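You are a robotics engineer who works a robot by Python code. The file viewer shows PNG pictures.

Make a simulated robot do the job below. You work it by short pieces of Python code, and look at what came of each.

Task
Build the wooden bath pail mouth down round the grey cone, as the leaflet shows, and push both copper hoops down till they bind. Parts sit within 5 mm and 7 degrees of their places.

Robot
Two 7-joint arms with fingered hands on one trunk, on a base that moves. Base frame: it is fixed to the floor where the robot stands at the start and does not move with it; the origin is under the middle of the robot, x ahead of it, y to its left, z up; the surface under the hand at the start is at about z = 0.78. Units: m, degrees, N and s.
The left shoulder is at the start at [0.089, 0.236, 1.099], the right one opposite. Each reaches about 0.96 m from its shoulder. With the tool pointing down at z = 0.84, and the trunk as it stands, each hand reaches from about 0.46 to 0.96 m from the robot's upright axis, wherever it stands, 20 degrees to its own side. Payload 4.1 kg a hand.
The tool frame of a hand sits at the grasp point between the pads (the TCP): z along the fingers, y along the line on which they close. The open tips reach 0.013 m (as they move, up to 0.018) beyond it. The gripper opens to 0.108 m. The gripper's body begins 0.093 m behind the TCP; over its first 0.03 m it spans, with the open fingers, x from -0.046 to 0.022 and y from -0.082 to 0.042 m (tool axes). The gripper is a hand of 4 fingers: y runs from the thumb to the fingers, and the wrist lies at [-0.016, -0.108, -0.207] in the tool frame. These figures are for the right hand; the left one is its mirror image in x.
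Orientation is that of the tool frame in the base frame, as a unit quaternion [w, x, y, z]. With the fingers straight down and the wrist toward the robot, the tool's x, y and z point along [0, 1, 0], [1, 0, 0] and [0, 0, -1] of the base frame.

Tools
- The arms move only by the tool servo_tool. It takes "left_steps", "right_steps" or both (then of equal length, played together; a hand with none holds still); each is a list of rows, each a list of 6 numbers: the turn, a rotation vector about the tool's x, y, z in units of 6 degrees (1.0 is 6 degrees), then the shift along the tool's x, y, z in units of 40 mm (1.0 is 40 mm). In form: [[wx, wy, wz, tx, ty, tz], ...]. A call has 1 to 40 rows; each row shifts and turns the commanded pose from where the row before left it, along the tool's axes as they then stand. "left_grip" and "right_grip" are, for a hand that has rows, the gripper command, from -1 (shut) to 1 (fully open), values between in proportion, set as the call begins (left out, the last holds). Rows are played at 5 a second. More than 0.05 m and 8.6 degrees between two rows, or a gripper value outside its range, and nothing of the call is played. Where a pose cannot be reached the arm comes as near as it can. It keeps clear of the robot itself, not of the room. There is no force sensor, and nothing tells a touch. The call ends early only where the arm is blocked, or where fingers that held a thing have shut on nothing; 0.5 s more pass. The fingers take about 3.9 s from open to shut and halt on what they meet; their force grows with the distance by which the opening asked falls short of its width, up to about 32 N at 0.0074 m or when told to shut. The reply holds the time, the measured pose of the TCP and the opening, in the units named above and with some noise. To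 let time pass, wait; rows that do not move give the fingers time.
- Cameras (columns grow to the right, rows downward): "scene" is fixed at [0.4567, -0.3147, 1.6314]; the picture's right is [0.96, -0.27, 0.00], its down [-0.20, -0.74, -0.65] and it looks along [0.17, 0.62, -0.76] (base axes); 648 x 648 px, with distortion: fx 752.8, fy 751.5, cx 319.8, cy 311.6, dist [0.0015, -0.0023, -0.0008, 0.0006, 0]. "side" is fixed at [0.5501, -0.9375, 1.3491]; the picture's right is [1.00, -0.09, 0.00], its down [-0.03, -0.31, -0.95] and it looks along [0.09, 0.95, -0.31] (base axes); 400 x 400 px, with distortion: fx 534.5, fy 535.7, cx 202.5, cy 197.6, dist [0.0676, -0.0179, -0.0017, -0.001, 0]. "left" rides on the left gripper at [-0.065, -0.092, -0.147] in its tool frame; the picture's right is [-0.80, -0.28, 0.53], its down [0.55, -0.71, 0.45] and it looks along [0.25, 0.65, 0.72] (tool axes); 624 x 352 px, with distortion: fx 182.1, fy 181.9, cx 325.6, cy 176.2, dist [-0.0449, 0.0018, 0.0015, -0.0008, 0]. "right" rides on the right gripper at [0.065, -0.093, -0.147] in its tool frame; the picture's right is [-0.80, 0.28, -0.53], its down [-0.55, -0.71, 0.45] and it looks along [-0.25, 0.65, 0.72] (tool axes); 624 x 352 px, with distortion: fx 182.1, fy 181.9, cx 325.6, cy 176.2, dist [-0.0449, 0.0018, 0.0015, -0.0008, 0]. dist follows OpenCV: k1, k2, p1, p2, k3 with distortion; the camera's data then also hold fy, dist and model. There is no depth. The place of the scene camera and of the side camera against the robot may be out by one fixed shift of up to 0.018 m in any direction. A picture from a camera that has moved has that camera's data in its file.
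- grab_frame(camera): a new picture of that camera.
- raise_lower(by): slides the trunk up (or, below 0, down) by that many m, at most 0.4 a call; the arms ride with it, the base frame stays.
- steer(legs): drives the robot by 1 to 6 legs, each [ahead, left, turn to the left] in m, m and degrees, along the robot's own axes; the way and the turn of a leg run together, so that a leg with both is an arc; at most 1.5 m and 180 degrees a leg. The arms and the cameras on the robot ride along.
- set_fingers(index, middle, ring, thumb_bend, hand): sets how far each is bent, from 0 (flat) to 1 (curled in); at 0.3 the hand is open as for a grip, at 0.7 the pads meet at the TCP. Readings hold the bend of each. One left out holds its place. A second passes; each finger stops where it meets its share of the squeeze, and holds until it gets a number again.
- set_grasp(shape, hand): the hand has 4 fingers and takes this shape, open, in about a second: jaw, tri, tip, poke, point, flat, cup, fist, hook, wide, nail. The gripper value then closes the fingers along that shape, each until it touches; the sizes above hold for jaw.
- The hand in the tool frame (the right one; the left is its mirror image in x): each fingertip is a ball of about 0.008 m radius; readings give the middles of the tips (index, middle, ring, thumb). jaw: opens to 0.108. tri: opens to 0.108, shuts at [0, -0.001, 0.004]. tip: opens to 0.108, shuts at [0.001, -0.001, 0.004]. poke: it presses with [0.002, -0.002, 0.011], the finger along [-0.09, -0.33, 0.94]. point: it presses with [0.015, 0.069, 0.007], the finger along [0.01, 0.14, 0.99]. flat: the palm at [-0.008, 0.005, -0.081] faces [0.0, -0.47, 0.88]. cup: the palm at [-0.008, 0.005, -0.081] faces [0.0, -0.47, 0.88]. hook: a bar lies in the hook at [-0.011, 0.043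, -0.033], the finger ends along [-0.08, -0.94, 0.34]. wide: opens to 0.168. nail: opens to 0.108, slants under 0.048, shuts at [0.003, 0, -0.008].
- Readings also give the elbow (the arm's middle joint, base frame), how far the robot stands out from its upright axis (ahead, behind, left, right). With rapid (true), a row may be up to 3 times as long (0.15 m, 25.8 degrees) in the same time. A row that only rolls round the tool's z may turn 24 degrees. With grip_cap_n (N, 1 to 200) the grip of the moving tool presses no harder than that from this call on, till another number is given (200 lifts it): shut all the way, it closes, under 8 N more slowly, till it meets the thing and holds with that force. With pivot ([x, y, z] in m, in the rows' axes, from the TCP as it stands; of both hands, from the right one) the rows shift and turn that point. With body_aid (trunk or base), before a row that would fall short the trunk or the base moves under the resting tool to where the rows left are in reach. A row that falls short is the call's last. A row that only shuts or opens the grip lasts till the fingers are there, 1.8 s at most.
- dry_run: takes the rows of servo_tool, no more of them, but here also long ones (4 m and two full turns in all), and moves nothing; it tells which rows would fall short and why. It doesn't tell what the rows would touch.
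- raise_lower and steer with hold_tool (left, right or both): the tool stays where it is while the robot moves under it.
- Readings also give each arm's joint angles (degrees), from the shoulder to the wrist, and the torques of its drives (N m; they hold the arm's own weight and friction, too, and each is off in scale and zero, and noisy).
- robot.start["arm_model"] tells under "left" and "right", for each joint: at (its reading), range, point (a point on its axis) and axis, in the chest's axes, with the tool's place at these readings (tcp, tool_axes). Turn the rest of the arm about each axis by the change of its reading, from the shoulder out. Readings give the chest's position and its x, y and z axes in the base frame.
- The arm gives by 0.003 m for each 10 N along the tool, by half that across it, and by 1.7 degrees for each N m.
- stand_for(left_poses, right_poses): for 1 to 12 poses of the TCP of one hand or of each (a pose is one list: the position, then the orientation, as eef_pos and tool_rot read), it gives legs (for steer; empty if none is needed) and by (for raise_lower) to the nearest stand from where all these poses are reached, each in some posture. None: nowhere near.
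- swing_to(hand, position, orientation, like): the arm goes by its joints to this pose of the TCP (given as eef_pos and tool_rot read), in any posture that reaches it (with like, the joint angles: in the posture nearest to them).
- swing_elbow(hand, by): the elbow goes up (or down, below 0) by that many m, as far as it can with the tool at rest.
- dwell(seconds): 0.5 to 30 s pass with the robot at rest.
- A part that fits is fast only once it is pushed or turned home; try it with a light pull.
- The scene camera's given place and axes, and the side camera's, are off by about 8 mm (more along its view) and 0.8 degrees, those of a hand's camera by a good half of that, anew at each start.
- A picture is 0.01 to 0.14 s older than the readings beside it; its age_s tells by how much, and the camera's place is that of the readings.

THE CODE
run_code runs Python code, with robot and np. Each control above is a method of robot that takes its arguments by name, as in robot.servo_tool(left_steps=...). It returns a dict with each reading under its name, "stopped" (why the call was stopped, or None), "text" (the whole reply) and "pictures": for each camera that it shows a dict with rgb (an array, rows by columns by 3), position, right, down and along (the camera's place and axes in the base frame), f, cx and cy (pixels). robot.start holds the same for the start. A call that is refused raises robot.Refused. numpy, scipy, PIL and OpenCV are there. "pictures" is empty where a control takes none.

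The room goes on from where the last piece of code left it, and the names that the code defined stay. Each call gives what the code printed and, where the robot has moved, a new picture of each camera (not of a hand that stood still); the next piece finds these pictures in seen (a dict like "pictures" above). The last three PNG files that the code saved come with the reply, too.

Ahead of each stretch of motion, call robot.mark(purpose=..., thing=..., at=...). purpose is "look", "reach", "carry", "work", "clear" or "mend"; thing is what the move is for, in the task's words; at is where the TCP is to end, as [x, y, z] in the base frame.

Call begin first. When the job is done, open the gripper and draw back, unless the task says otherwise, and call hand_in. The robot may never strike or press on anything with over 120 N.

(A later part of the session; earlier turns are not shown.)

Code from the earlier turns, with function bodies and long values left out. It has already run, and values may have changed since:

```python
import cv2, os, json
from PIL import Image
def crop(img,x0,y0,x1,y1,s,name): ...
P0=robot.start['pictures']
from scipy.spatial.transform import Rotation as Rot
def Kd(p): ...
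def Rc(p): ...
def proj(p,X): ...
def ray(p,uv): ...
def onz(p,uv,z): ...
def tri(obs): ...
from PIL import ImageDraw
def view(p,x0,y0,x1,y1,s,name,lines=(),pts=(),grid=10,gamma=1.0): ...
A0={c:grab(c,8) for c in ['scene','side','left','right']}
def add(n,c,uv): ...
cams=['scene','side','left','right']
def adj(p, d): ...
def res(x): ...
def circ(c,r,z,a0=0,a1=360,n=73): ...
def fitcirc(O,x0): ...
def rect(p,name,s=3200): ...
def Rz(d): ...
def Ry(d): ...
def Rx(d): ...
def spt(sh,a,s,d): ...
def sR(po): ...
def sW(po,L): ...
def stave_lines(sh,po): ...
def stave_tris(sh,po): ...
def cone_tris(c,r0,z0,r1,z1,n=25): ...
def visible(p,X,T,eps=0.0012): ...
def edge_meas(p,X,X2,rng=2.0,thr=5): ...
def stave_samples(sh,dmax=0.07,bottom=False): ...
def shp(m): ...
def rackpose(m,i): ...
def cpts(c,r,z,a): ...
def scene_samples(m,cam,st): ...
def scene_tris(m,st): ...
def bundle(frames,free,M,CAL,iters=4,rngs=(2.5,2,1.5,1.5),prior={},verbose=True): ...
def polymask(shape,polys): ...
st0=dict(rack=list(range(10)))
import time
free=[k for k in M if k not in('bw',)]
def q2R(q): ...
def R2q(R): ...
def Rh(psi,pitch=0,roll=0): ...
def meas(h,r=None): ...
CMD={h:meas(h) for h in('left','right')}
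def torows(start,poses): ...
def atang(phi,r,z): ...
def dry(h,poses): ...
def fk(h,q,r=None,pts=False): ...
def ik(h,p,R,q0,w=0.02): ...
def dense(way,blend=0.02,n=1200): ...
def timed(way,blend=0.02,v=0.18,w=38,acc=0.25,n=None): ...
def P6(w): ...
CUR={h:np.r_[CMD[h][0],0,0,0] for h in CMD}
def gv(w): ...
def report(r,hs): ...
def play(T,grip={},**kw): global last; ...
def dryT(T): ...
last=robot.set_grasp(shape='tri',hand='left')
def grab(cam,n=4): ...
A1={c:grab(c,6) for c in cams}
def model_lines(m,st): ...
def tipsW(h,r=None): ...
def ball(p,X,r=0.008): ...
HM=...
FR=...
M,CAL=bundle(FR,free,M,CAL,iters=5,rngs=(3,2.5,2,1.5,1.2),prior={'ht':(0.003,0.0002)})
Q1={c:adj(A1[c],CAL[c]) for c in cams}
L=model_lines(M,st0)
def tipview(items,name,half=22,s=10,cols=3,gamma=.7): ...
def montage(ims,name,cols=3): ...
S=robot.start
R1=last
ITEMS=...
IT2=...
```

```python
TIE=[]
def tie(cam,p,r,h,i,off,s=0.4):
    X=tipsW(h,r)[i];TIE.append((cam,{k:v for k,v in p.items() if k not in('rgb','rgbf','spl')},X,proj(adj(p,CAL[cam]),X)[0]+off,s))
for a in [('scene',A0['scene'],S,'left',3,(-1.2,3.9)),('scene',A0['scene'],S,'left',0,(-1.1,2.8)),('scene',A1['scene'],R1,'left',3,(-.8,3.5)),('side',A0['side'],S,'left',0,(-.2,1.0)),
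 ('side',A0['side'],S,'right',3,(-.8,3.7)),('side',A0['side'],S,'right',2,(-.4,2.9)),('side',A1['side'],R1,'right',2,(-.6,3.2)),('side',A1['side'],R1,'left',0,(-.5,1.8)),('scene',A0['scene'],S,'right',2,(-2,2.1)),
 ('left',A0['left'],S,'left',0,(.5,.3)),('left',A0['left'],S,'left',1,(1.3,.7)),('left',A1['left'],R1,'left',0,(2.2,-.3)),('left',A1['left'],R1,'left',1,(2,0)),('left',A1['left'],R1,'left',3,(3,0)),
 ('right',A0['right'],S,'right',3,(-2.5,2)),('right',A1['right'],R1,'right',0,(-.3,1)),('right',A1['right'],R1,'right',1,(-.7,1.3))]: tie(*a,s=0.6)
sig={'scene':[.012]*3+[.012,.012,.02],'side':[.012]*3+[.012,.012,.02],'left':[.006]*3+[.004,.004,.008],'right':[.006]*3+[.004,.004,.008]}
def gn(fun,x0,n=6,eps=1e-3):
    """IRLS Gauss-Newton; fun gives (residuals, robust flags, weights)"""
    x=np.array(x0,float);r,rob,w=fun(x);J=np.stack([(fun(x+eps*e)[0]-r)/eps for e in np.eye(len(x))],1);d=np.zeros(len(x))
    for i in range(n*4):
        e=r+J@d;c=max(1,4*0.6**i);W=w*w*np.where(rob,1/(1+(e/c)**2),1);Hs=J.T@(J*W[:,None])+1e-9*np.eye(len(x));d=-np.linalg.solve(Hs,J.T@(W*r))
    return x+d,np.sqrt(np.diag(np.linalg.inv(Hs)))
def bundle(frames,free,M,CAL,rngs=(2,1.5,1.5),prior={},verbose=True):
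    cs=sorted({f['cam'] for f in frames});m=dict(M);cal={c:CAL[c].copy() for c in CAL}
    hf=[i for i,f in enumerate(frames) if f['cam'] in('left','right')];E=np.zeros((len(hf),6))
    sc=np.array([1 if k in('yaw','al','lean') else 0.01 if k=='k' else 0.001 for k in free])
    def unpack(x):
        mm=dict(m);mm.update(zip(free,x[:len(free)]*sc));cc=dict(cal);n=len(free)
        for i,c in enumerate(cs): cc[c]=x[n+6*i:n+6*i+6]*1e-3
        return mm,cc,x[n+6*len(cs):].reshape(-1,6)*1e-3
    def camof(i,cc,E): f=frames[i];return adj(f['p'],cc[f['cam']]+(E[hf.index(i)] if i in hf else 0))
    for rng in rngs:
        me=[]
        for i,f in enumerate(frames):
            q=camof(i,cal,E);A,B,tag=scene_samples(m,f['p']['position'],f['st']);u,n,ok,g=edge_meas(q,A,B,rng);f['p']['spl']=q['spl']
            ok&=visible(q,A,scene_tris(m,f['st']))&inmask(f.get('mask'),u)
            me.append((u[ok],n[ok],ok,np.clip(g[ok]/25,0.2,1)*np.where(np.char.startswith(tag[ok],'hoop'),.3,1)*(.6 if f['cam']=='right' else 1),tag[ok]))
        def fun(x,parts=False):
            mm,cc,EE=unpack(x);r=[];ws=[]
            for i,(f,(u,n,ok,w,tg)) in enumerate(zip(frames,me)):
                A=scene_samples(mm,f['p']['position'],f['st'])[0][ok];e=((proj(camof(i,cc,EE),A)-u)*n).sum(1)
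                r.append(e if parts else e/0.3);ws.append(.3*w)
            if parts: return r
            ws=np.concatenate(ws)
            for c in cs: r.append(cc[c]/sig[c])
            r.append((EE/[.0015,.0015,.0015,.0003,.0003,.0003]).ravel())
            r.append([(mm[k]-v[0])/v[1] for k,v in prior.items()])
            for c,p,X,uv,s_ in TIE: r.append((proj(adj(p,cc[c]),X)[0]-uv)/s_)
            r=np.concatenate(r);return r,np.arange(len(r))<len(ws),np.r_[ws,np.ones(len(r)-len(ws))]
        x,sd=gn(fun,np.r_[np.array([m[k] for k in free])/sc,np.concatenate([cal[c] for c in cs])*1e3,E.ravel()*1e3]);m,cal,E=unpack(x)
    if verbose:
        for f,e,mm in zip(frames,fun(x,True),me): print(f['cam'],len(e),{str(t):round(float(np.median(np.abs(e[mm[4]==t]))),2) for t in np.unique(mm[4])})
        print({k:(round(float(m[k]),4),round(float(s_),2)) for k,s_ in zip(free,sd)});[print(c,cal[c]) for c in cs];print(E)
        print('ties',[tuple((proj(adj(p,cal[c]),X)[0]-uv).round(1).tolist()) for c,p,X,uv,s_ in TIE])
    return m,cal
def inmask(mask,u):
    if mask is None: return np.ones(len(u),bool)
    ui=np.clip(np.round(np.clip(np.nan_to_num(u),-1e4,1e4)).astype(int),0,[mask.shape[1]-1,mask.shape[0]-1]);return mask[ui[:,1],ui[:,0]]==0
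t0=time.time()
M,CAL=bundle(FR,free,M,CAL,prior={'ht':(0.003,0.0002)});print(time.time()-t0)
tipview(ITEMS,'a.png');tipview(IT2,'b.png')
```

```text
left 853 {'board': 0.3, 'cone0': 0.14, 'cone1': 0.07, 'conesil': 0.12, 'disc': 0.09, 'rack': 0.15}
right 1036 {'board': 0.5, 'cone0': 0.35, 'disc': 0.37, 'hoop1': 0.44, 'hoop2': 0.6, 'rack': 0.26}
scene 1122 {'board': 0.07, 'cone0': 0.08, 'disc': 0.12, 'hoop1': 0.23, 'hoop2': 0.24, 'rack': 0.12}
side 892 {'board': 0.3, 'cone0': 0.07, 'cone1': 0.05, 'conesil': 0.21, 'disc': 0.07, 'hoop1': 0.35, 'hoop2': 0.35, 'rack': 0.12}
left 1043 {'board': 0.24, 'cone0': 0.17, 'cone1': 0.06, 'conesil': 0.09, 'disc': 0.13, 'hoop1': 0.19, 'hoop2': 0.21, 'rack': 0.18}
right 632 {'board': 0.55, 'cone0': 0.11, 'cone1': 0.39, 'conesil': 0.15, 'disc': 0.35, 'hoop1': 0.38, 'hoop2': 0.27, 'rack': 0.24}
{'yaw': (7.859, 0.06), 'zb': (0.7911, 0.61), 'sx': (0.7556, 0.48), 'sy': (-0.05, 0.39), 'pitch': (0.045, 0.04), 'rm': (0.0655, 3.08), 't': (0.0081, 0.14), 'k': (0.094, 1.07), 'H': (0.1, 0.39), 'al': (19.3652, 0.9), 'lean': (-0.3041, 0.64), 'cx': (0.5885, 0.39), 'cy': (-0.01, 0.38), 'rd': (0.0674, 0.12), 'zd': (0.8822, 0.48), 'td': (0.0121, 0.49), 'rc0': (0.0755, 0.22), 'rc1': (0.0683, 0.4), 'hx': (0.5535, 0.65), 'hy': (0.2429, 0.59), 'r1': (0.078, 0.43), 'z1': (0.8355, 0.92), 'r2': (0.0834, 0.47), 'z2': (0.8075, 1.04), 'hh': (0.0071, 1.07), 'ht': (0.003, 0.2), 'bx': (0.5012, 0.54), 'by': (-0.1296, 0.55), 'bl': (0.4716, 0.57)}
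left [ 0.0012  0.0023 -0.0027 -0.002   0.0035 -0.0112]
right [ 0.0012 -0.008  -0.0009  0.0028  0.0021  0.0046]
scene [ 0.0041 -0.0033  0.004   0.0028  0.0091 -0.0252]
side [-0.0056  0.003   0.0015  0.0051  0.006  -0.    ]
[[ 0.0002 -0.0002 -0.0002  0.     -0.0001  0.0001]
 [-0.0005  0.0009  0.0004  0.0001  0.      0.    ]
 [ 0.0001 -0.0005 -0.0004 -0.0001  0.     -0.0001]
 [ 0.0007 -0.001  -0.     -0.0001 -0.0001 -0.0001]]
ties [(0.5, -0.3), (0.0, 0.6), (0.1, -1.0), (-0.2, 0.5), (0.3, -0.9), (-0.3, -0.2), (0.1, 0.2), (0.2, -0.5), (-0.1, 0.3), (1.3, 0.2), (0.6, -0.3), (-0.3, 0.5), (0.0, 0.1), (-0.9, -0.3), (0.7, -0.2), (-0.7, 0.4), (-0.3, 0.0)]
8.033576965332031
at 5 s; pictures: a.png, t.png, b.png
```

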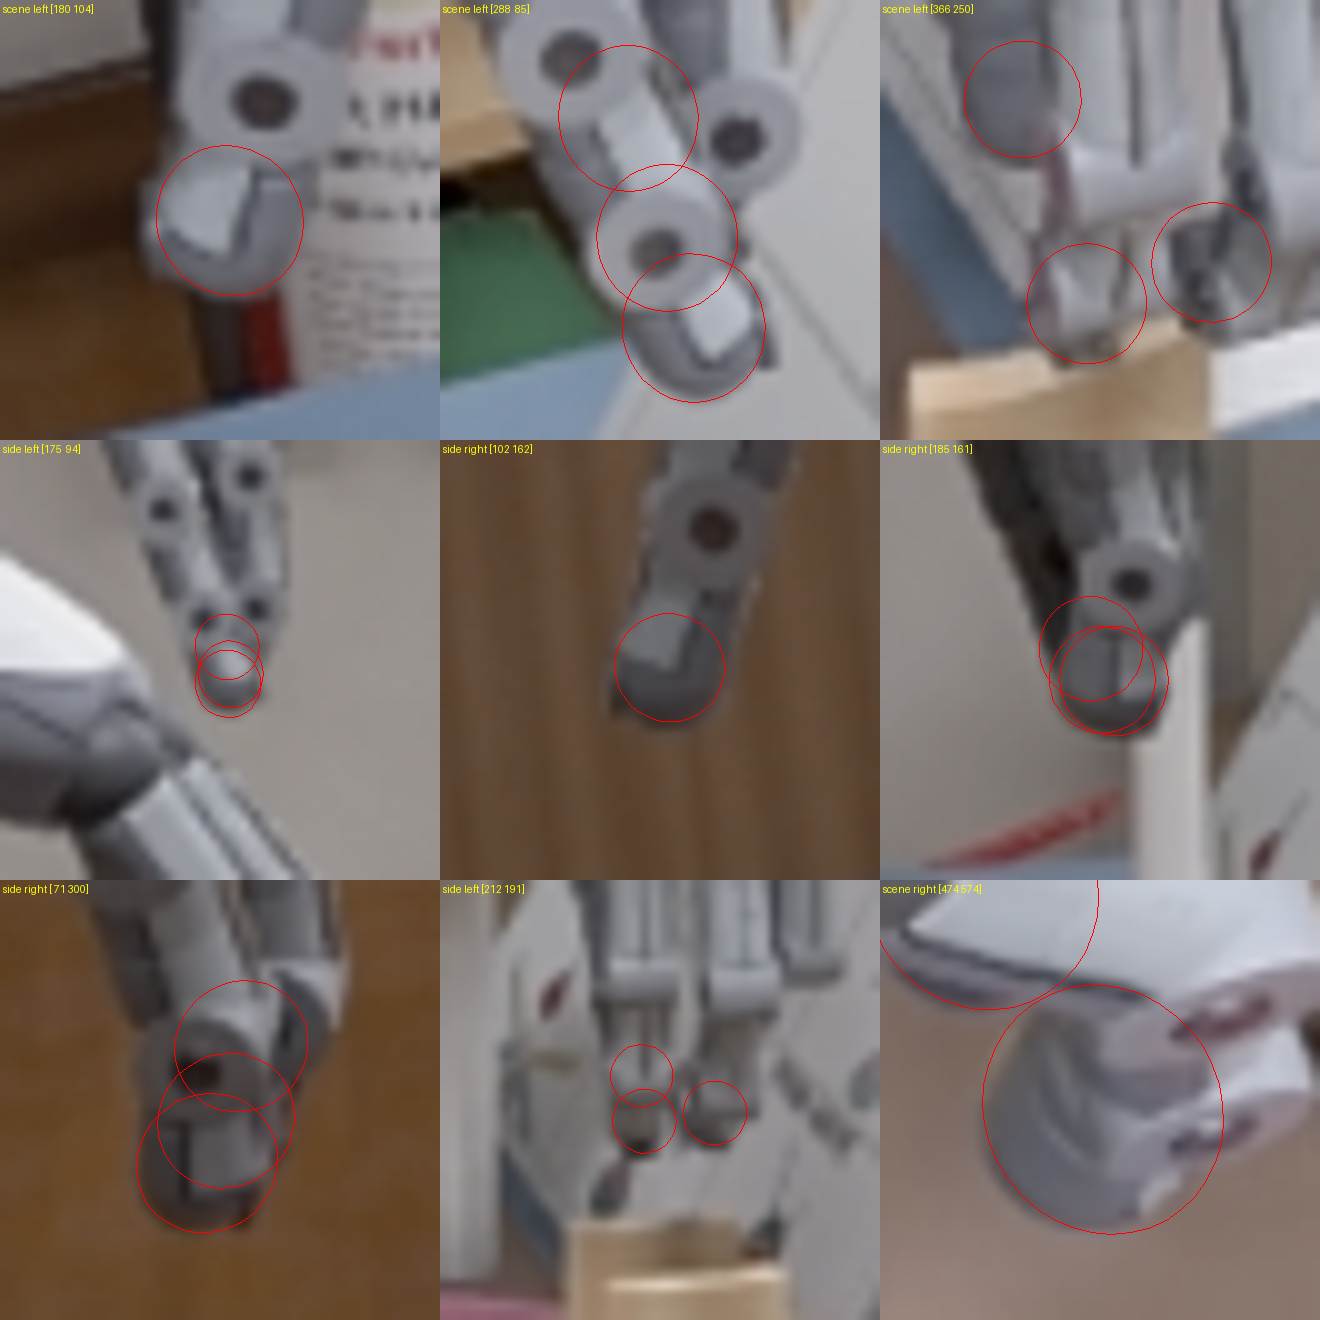

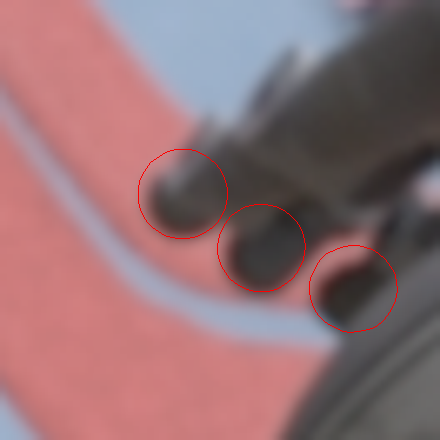

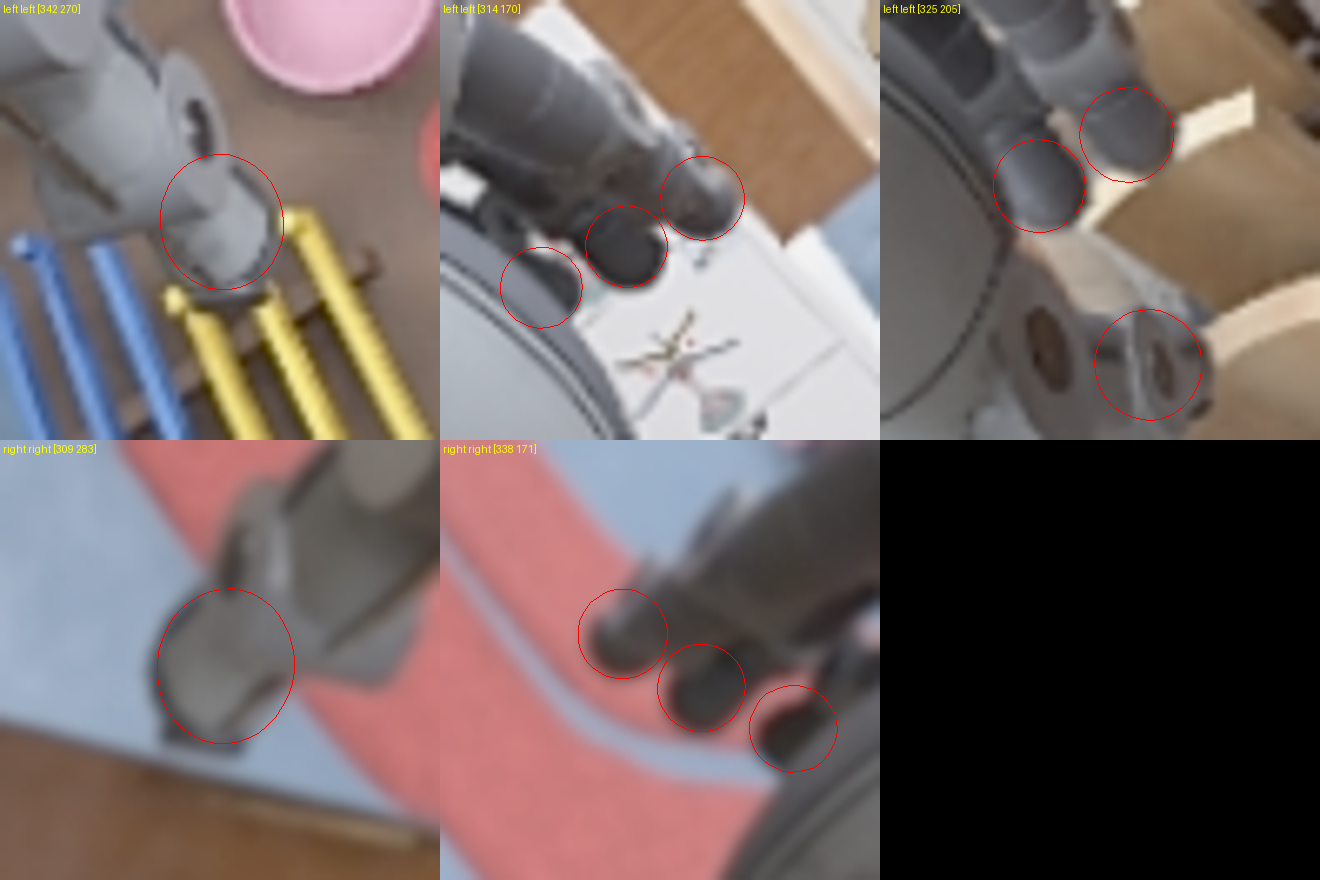

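```python
YAW=M['yaw'];ZT=M['zb']+M['H']
PSI=[YAW-90+36*k for k in range(6)]+[YAW-90+36*k-360 for k in range(6,10)]
for pit in (-8,-5,-2):
  for k,ps in [(3,PSI[3]),(4,PSI[4]),(5,PSI[5]),(5,PSI[5]-360),(6,PSI[6]),(7,PSI[7]),(9,PSI[9])]:
    g=np.r_[rackpose(M,9-k)[:3],YAW-90,pit,0]
    way=[g+[0,0,.03,0,0,0],g,g+[0,0,.11,0,0,0]]
    e=np.r_[atang(ps,.085,ZT+.115),ps,pit,0]
    way+=[(way[-1]+e)/2,e,np.r_[atang(ps,.083,ZT+.008),ps,pit,0],np.r_[atang(ps,.071,ZT+.007),ps,pit,0]]
    print(pit,k,round(ps),dryT({'left':way}).split('\n')[0][:150])
```

```text
-8 3 26 every row is in reach
-8 4 62 every row is in reach
-8 5 98 every row is in reach
-8 5 -262 left hand would fall short: row 4, 5, 6, 7 (row 4: joint 6 at its end (1 is at the shoulder); short by 0.018 m and 21.0 degrees; another posture of th
-8 6 -226 every row is in reach
-8 7 -190 every row is in reach
-8 9 -118 every row is in reach
-5 3 26 every row is in reach
-5 4 62 every row is in reach
-5 5 98 every row is in reach
-5 5 -262 left hand would fall short: row 4, 5, 6, 7 (row 4: joint 5, 6 at its end (1 is at the shoulder); short by 0.007 m and 8.0 degrees; another posture of 
-5 6 -226 every row is in reach
-5 7 -190 every row is in reach
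-5 9 -118 every row is in reach
-2 3 26 every row is in reach
-2 4 62 every row is in reach
-2 5 98 every row is in reach
-2 5 -262 left hand would fall short: row 5, 6, 7 (row 5: joint 6, 7 at its end (1 is at the shoulder); short by 0.011 m and 14.0 degrees; another posture of th
-2 6 -226 every row is in reach
-2 7 -190 every row is in reach
-2 9 -118 every row is in reach
at 5 s; pictures: scene, side
```

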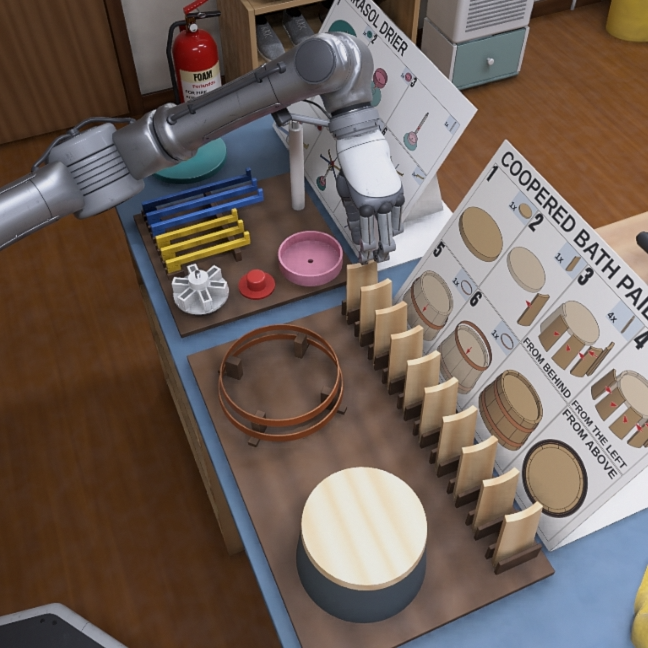

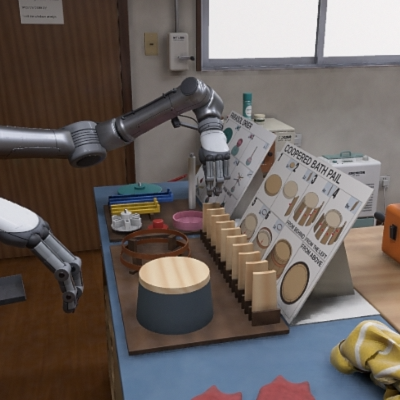

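```python
PIT=-7.
def mark(pu,th,at): robot.mark(purpose=pu,thing=th,at=[float(v) for v in at[:3]])
def perr(h): return meas(h)[0]-CMD[h][0]
def grippose(i,d=0.0058):
    po=rackpose(M,i);X=sW(po,np.array([M['k']*d-0.00025,0,-d]));R=Rh(po[3],PIT,0)
    return np.r_[X-R@[0.0006,0.0002,0.0034],po[3],PIT,0]
g=grippose(9);g[:3]-=perr('left')*0.8
mark('reach','stave',g)
r=play({'left':timed([CUR['left'],g+[0,0,.018,0,0,0],g],blend=.01,acc=.15)})
print(meas('left')[0]-grippose(9)[:3])
G0=grab('left',2)
q=adj(G0,CAL['left']);i1=view(q,280,160,400,270,6,'/tmp/t.png',lines=stave_lines(shp(M),rackpose(M,9))+[ball(q,x) for x in tipsW('left')],grid=0)
if np.abs(meas('left')[0]-grippose(9)[:3]).max()<0.0015:
    r=play({'left':[CUR['left']]},{'left':-1},grip_cap_n=12)
    G1=grab('left',2);q=adj(G1,CAL['left']);i2=view(q,280,160,400,270,6,'/tmp/t.png',lines=stave_lines(shp(M),rackpose(M,9))+[ball(q,x) for x in tipsW('left')],grid=0)
    montage([i1,i2],'a.png')
os.remove('/tmp/t.png')
```

```text
left pos [0.6977 0.3505 0.8897] err mm [-2.2 -0.5  2. ] rot err [ 0.1   0.02 -0.16] w 0.0243 q [52.8, 52.3, -19.2, 73.1, 100.9, -93.6, -57.6]
   tips [[-0.0085, 0.02, 0.0047], [0.0097, 0.0205, 0.0038], [0.0276, -0.0071, -0.0596], [0.0007, -0.0199, 0.0025]] bend [0.61, 0.61, 0.95, 0.61] tq [23.5, 13.67, 8.19, 4.54, -0.04, 0.46, 0.07]
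clock 6.7 stopped None chest [0.0038, 0.0, 1.0885]
[-0.0018 -0.0011  0.0011]
at 7 s; pictures: scene, left, side
```

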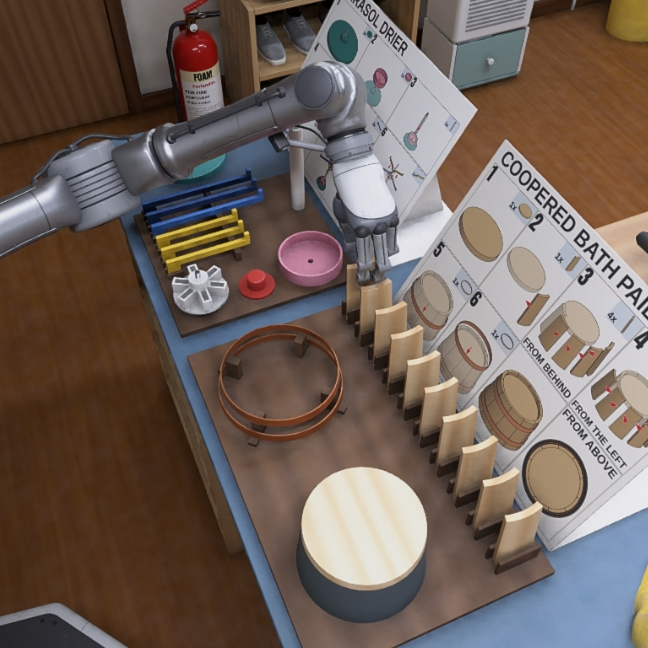

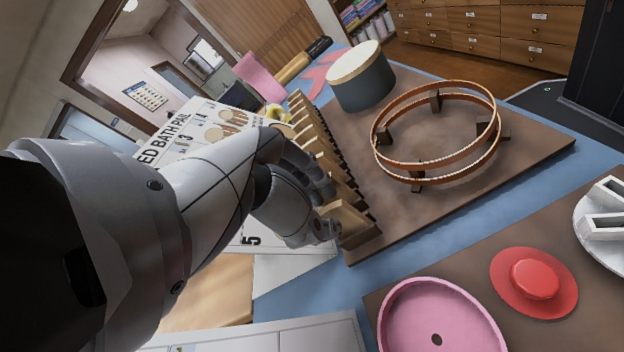

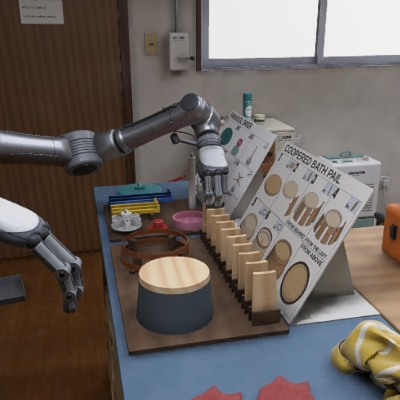

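```python
MT={}
for h in('left','right'):
    Rs=[];ts=[]
    for p,r_ in((A0[h],S),(A1[h],R1)):
        P_,R_=meas(h,r_);Rs.append(Rc(p)@R_);ts.append(R_.T@(p['position']-P_))
    print(ts);MT[h]=(Rot.from_matrix(np.array(Rs)).mean().as_matrix(),np.mean(ts,0))
def toolfrom(h,p):
    R=Rc(p).T@MT[h][0];return p['position']-R@MT[h][1],R
print(meas('left')[0],toolfrom('left',G0)[0],toolfrom('left',seen['left'])[0],toolfrom('left',grab('left',1))[0],CMD['left'][0])
def locate(cam,p,st,mask=None,rngs=(2.5,1.5)):
    """extra pose change of this one picture from the static scene"""
    E=np.zeros(6);A,B,tag=scene_samples(M,p['position'],st);T=scene_tris(M,st)
    for rng in rngs:
        q=adj(p,CAL[cam]+E*1e-3);u,n,ok,g=edge_meas(q,A,B,rng);p['spl']=q['spl'];ok&=visible(q,A,T)&inmask(mask,u)
        w=.3*np.clip(g[ok]/25,.2,1)*np.where(np.char.startswith(tag[ok],'hoop'),.3,1)
        def fun(x):
            e=((proj(adj(p,CAL[cam]+x*1e-3),A[ok])-u[ok])*n[ok]).sum(1)/.3;r=np.r_[e,x/[2,2,2,.5,.5,.5]];return r,np.arange(len(r))<len(e),np.r_[w,np.ones(6)]
        E,sd=gn(fun,E)
    return adj(p,CAL[cam]+E*1e-3),E
G0=grab('left',2);q,E=locate('left',G0,st0,HM['left']);print(E)
view(q,280,160,400,270,9,'a.png',lines=stave_lines(shp(M),rackpose(M,9))+[ball(q,x) for x in tipsW('left')],grid=0)
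print(last['text'])
```

```text
[array([-0.0657, -0.0921, -0.1462]), array([-0.0674, -0.0915, -0.1456])]
[array([ 0.0664, -0.0919, -0.1459]), array([ 0.0651, -0.0927, -0.1467])]
[0.6977 0.3505 0.8897] [0.6982 0.3498 0.8905] [0.6982 0.3498 0.8905] [0.6982 0.3498 0.8905] [0.6999 0.351  0.8877]
[ 0.2555  1.4445  0.2132  0.2971  0.276  -0.4479]
clock: 6.7
left_eef_pos: [0.6977, 0.3505, 0.8897]
left_tool_rot: [0.06, 0.996, 0.067, 0.004]
left_width: 0.0243
left_shape: tri
left_bend: [0.61, 0.61, 0.95, 0.61]
left_fingertips: [[-0.0085, 0.02, 0.0047], [0.0097, 0.0205, 0.0038], [0.0276, -0.0071, -0.0596], [0.0007, -0.0199, 0.0025]]
left_joint angles: [52.8, 52.3, -19.2, 73.1, 100.9, -93.6, -57.6]
left_joint torques: [23.5, 13.67, 8.19, 4.54, -0.04, 0.46, 0.07]
left_elbow: [0.3595, 0.4877, 0.9992]
right_eef_pos: [0.3904, -0.3395, 1.02]
right_tool_rot: [0.0, 0.707, 0.707, -0.001]
right_width: 0.1077
right_shape: jaw
right_bend: [0.3, 0.3, 0.3, 0.3]
right_fingertips: [[0.0083, 0.0606, 0.004], [-0.0098, 0.0612, 0.0042], [-0.028, 0.0618, -0.0004], [-0.0074, -0.0612, 0.0017]]
right_joint angles: [61.5, 121.3, -44.9, 137.4, -84.6, 57.9, -134.4]
right_joint torques: [3.49, 8.83, 6.88, -7.19, 0.64, -0.82, 0.16]
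right_elbow: [0.0376, -0.5793, 1.262]
left joints allow a turn about the tool's z of: [50.0, -220.0]
trunk travel left (down, up): [-0.595, 0.345]
robot x, y, heading: [0.0022, 0.0007, -0.1]
stands out: [0.75, 0.289, 0.571, 0.665]
chest position: [0.0038, 0.0, 1.0885]
chest axes: [[1.0, 0.0, -0.0032], [0.0, 1.0, 0.0001], [0.0032, -0.0001, 1.0]]
at 7 s; pictures: a.png
```

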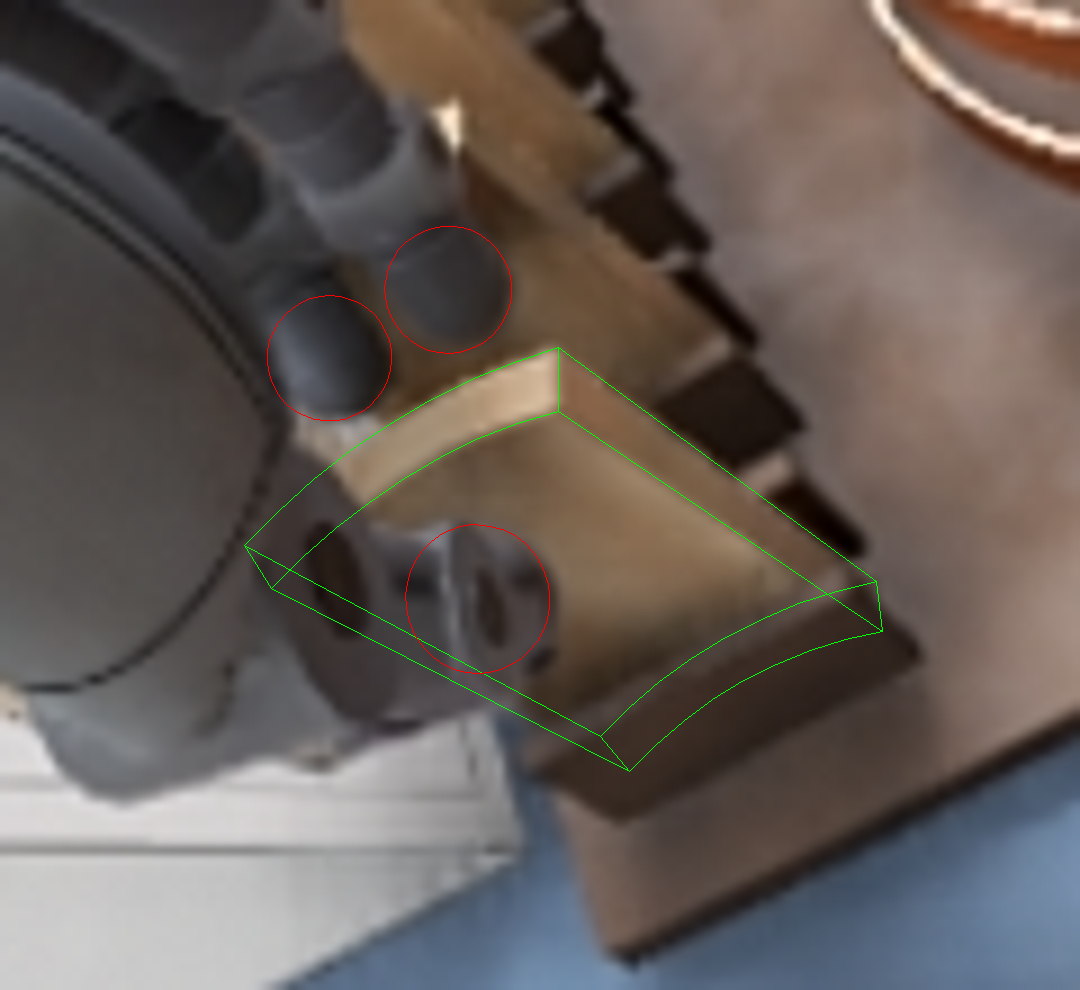

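```python
r_=robot.grab_frame(camera='left');print(r_.keys())
last=robot.dwell(seconds=0.5);report(last,['left','right'])
for h in('left','right'):
    p=grab(h,1);P_,R_=meas(h);print(p['position'],R_.T@(p['position']-P_),np.degrees(Rot.from_matrix(toolfrom(h,p)[1]@R_.T).as_rotvec()))
print(G0['position'],A1['right']['position'])
for h in('left','right'):
    P_,R_=meas(h,S);print(R_.T@(P0[h]['position']-P_),P0[h]['position'],A0[h]['position'])
print(locate('left',grab('left',2),st0,HM['left'])[1])
```

```text
dict_keys(['stopped', 'text', 'taken', 'pictures'])
left pos [0.6978 0.3506 0.8898] err mm [-2.1 -0.4  2.1] rot err [ 0.1   0.02 -0.16] w 0.0243 q [52.8, 52.3, -19.2, 73.1, 100.9, -93.6, -57.6]
   tips [[-0.0085, 0.02, 0.0047], [0.0097, 0.0205, 0.0038], [0.0276, -0.0071, -0.0596], [0.0007, -0.0199, 0.0025]] bend [0.61, 0.61, 0.95, 0.61] tq [23.95, 13.57, 8.09, 4.21, 0.01, 0.32, 0.03]
right pos [ 0.3904 -0.3395  1.02  ] err mm [0.4 0.5 0. ] rot err [-0.08  0.08  0.  ] w 0.1077 q [61.5, 121.3, -44.9, 137.4, -84.6, 57.9, -134.4]
   tips [[0.0083, 0.0606, 0.004], [-0.0098, 0.0612, 0.0042], [-0.028, 0.0618, -0.0004], [-0.0074, -0.0612, 0.0017]] bend [0.3, 0.3, 0.3, 0.3] tq [3.99, 9.42, 6.37, -7.17, 0.71, -0.96, 0.06]
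clock 7.2 stopped None chest [0.0038, 0.0, 1.0885]
[0.6179 0.4488 1.0244] [-0.066  -0.0911 -0.1466] [-0.0479  0.08    0.0486]
[ 0.2979 -0.2743  1.1667] [ 0.065  -0.0927 -0.1467] [-0.0233  0.049  -0.0203]
[0.6178 0.4486 1.0243] [ 0.2976 -0.2742  1.1667]
[-0.0657 -0.0921 -0.1462] [0.4618 0.3208 1.3106] [0.4618 0.3208 1.3106]
[ 0.0664 -0.0919 -0.1459] [ 0.4498 -0.082   1.2856] [ 0.4498 -0.082   1.2856]
[ 0.4251  1.4742 -0.0215  0.3431  0.1477 -0.3603]
at 7 s; pictures: scene, side
```

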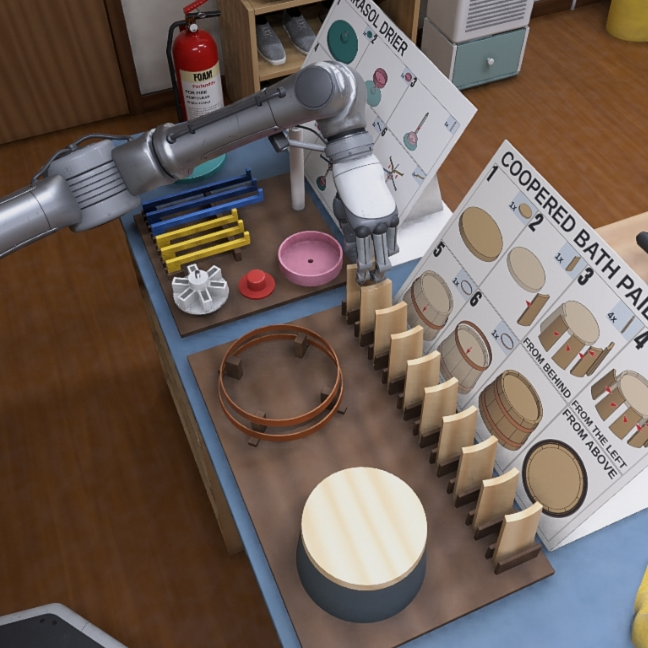

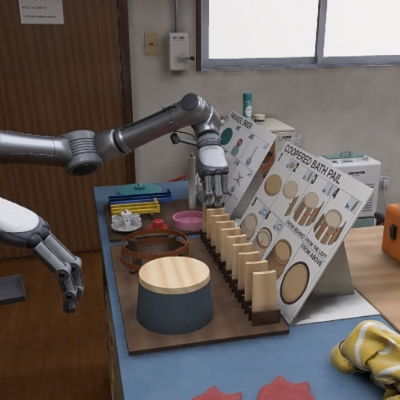

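```python
MT['left']=(MT['left'][0],np.array([-0.0662,-0.0916,-0.1463]))
g=CUR['left']+[.0015,.0013,-.0014,0,0,0]
mark('reach','stave',grippose(9))
r=play({'left':[g,g,g,g]},{'left':-1},grip_cap_n=12)
print(meas('left')[0]-grippose(9)[:3])
def fitstave(views,po0,others,rngs=(3,2,1.5),dmax=0.095,bottom=True,ps=(3,3,3,5,5,5),verbose=True):
    """views: (calibrated picture, mask)"""
    sh=shp(M);a,b=stave_samples(sh,dmax,bottom);po=np.array(po0,float);sc=np.array([1e-3]*3+[1]*3)
    for rng in rngs:
        me=[];T=np.concatenate([others,stave_tris(sh,po)])
        for q,mask in views:
            A=sW(po,a);u,n,ok,g=edge_meas(q,A,sW(po,b),rng,thr=3);ok&=visible(q,A,T)&inmask(mask,u);me.append((u[ok],n[ok],ok,.5*np.clip(g[ok]/20,.2,1)))
        def fun(x):
            p_=po0+x*sc;A=sW(p_,a);e=np.concatenate([((proj(q,A[ok])-u)*n).sum(1)/.3 for (q,_),(u,n,ok,w) in zip(views,me)]);r=np.r_[e,x/ps]
            return r,np.arange(len(r))<len(e),np.r_[np.concatenate([m_[3] for m_ in me]),np.ones(6)]
        x,sd=gn(fun,(po-po0)/sc);po=po0+x*sc
    if verbose: print('stave fit d(mm,deg)',x.round(2),'sd',sd.round(2),'n',[len(m_[0]) for m_ in me],'med',round(float(np.median(np.abs(fun(x)[0][:-6]))*.3),2))
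    return po
G1=grab('left',2);st1=dict(rack=list(range(9)));q,E=locate('left',G1,st1,HM['left']);print(E,toolfrom('left',adj(G1,E*1e-3))[0]-grippose(9)[:3])
view(q,280,160,400,270,9,'a.png',lines=stave_lines(shp(M),rackpose(M,9))+[ball(q,x) for x in tipsW('left')],grid=10)
```

```text
left pos [0.6986 0.3514 0.8884] err mm [-2.8 -0.9  2.1] rot err [ 0.1   0.02 -0.16] w 0.0035 q [53.1, 52.2, -19.3, 72.3, 100.8, -93.7, -58.1]
   tips [[-0.0088, 0.007, 0.0053], [0.0092, 0.0079, 0.0039], [0.0276, -0.0071, -0.0596], [0.0, -0.013, 0.0024]] bend [0.69, 0.69, 0.95, 0.67] tq [23.13, 13.09, 7.82, 4.19, -0.01, 0.42, 0.04]
clock 8.5 stopped None chest [0.0037, -0.0001, 1.0885]
[-0.0009 -0.0002 -0.0002]
[ 2.6806  0.7664  0.7225  0.1611 -0.4929 -0.5228] [0.     0.0001 0.    ]
at 8 s; pictures: scene, left, side, a.png
```

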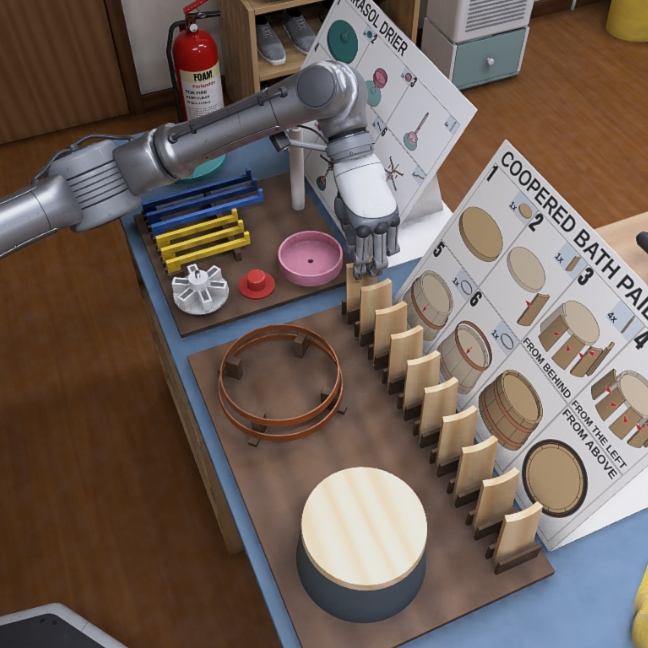

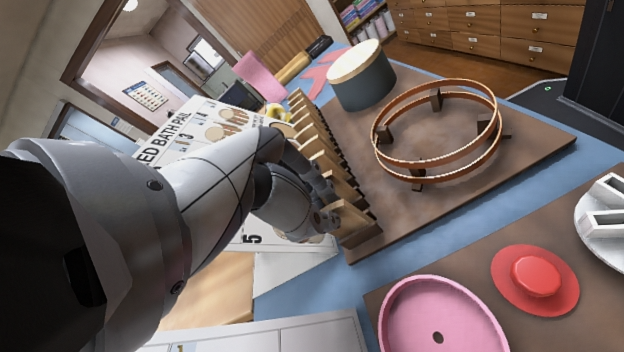

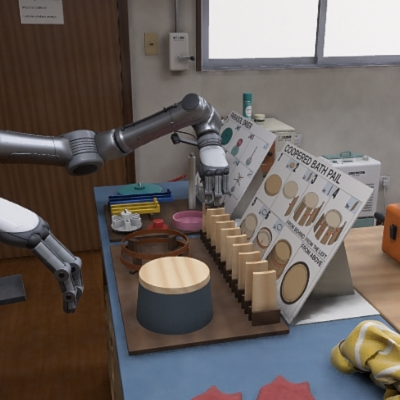

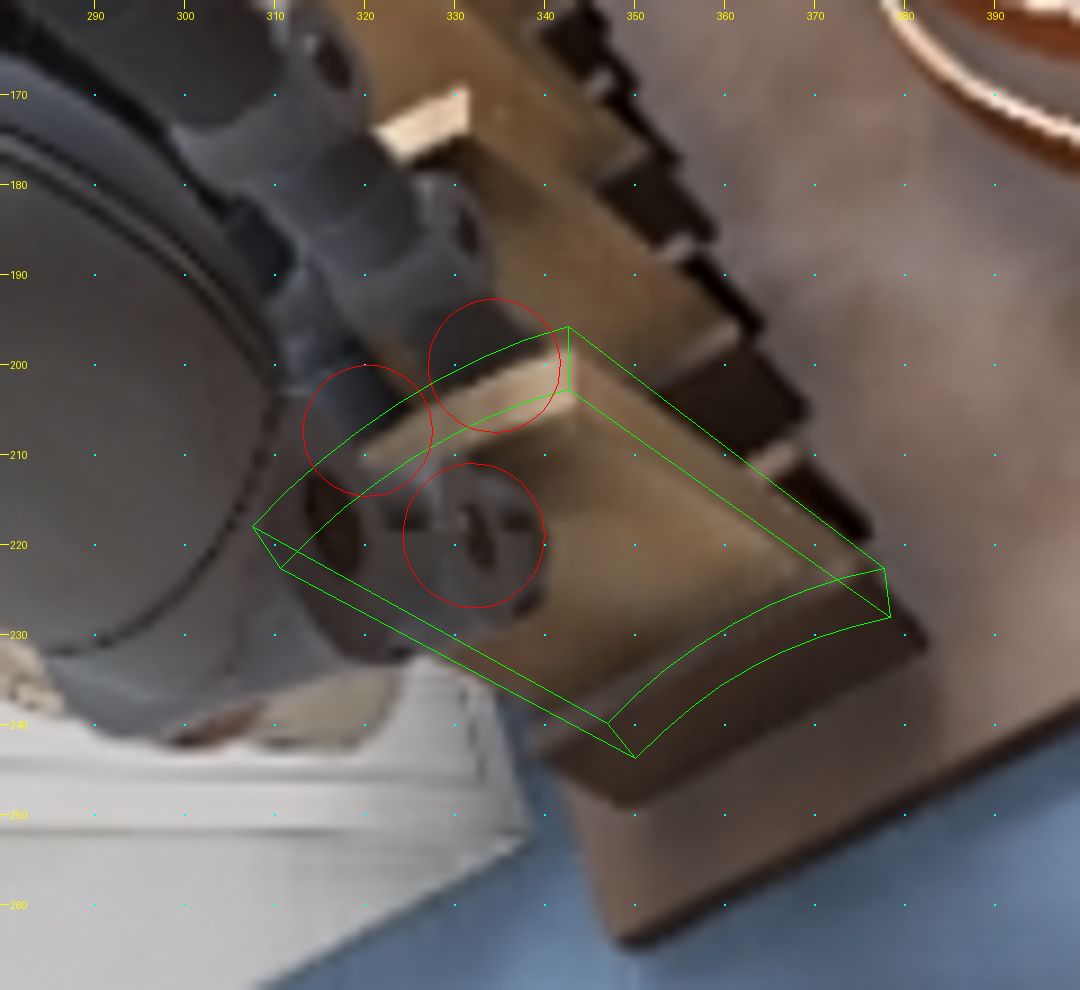

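```python
w=CUR['left']+[0,0,.045,0,0,0]
mark('carry','stave',atang(PSI[0],.071,ZT+.005))
r=play({'left':timed([CUR['left'],w],acc=.15)})
HMc=polymask((352,624),[[(0,130),(160,150),(250,120),(283,125),(300,143),(320,158),(323,176),(336,178),(336,192),(340,197),(322,206),(320,212),(336,208),(342,215),(342,229),(325,235),(322,246),(285,246),(250,215),(150,352),(0,352)]])
def hand_mask(q,h='left',r=None,extra=0.002):
    """rough mask of the hand and forearm in a fixed camera"""
    r=r or last;P_,R_=meas(h,r);T=np.array(r[h+'_fingertips']);sg=1 if h=='left' else -1;mk=np.zeros(q['rgb'].shape[:2],np.uint8);segs=[]
    for i in range(3): segs+=[(T[i],.008,[T[i][0],max(T[i][1]+.012,.032),-.032],.011),([T[i][0],max(T[i][1]+.012,.032),-.032],.011,[T[i][0]*1.2,.02,-.085],.013)]
    segs+=[(T[3],.008,[T[3][0],min(T[3][1],-.04),-.04],.013),([T[3][0],min(T[3][1],-.04),-.04],.013,[0,-.045,-.1],.02),([sg*.012,.005,-.1],.04,[sg*.016,-.108,-.207],.05),([sg*-.065,-.095,-.155],.025,[sg*.016,-.108,-.207],.02)]
    segs=[(R_@np.array(a)+P_,ra,R_@np.array(b)+P_,rb) for a,ra,b,rb in segs]
    J=fk(h,r[h+'_joint angles'],r,pts=True);segs+=[(J[6],.055,J[5],.06),(J[5],.05,J[4],.05),(J[4],.05,J[3],.065),(J[3],.06,J[2],.06)]
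    for a,ra,b,rb in segs:
        for t in np.linspace(0,1,25):
            X=a+t*(b-a);z=(X-q['position'])@q['along']
            if z>.05: u=proj(q,X)[0];cv2.circle(mk,(int(np.clip(round(u[0]),-5e3,5e3)),int(np.clip(round(u[1]),-5e3,5e3))),int(round((ra+t*(rb-ra)+extra)*q['f']/z)),1,-1)
    return mk
def po2T(po): return np.array(po[:3]),sR(po)
def T2po(p,R,near=0):
    e=Rot.from_matrix(R).as_euler('ZYX',degrees=True);e[0]=near+(e[0]-near+180)%360-180;return np.r_[p,e]
def inhand(po,tool): return tool[1].T@(po[:3]-tool[0]),tool[1].T@sR(po)
def held(IH,tool,near): return T2po(tool[0]+tool[1]@IH[0],tool[1]@IH[1],near)
def cropat(q,X,half,s,lines=(),gamma=.8):
    u=proj(q,X)[0].round().astype(int);Hh,Ww=q['rgb'].shape[:2];u=np.clip(u,half,[Ww-half,Hh-half])
    im=view(q,u[0]-half,u[1]-half,u[0]+half,u[1]+half,s,'/tmp/t.jpg',lines=lines,grid=0,gamma=gamma);return im
def look_held(st,IH,name='a.png',ps=(2,2,2,4,4,4),rngs=(4,3,2,1.5)):
    G=grab('left',3);ql,E=locate('left',G,st,np.maximum(HMc,polymask((352,624),[[(305,215),(345,190),(392,215),(392,235),(352,255)]])));tool=toolfrom('left',adj(G,E*1e-3))
    qs=adj(grab('scene',3),CAL['scene']);qd=adj(grab('side',3),CAL['side'])
    V=[(ql,HMc),(qs,hand_mask(qs)),(qd,hand_mask(qd))]
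    po=fitstave(V,held(IH,tool,CUR['left'][3]),scene_tris(M,st),rngs=rngs,ps=ps)
    L=stave_lines(shp(M),po);c=sW(po,np.array([.004,0,-.045]))
    montage([cropat(ql,c,50,4.6,L),cropat(qs,c,60,3.83,L),cropat(qd,c,40,5.75,L),cropat(ql,c,50,4.6),cropat(qs,c,60,3.83),cropat(qd,c,40,5.75)],name)
    print('E',E.round(1),'tool-reading mm',((tool[0]-meas('left')[0])*1e3).round(1),'stave',po)
    global LV;LV=dict(left=ql,scene=qs,side=qd,G=G)
    return po,tool
gp=P6(grippose(9));IH0=inhand(rackpose(M,9),gp);IH=inhand(rackpose(M,9)+np.r_[Rz(YAW)@[0,.0025,0],0,-1.4,0],gp)
po,tool=look_held(st1,IH);IH=inhand(po,tool);print(IH[0],IH0[0])
```

```text
left pos [0.6996 0.3524 0.9336] err mm [-1.8  0.1  2.3] rot err [ 0.1   0.02 -0.16] w 0.0044 q [56.5, 53.4, -18.4, 72.4, 102.1, -96.6, -55.3]
   tips [[-0.0095, 0.0074, 0.0038], [0.01, 0.0074, 0.0037], [0.0272, -0.0055, -0.0706], [-0.0008, -0.011, 0.0033]] bend [0.7, 0.7, 1.0, 0.67] tq [23.98, 12.85, 7.79, 4.14, 0.05, 0.39, 0.07]
clock 10.2 stopped None chest [0.0038, 0.0, 1.0885]
stave fit d(mm,deg) [ 0.32 -1.27  1.04  1.58  1.36 -0.25] sd [0.27 0.36 0.34 0.65 0.24 0.26] n [49, 40, 23] med 0.16
E [-0.8  2.   1.4  0.3  0.5 -0.7] tool-reading mm [-0.6 -0.5 -0.6] stave [  0.6996   0.3529   0.9365 -80.7271  -0.2857  -0.3574]
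[ 0.0007 -0.0005 -0.0036] [ 0.0006  0.0006 -0.0024]
at 10 s; pictures: scene, left, side, a.png
```

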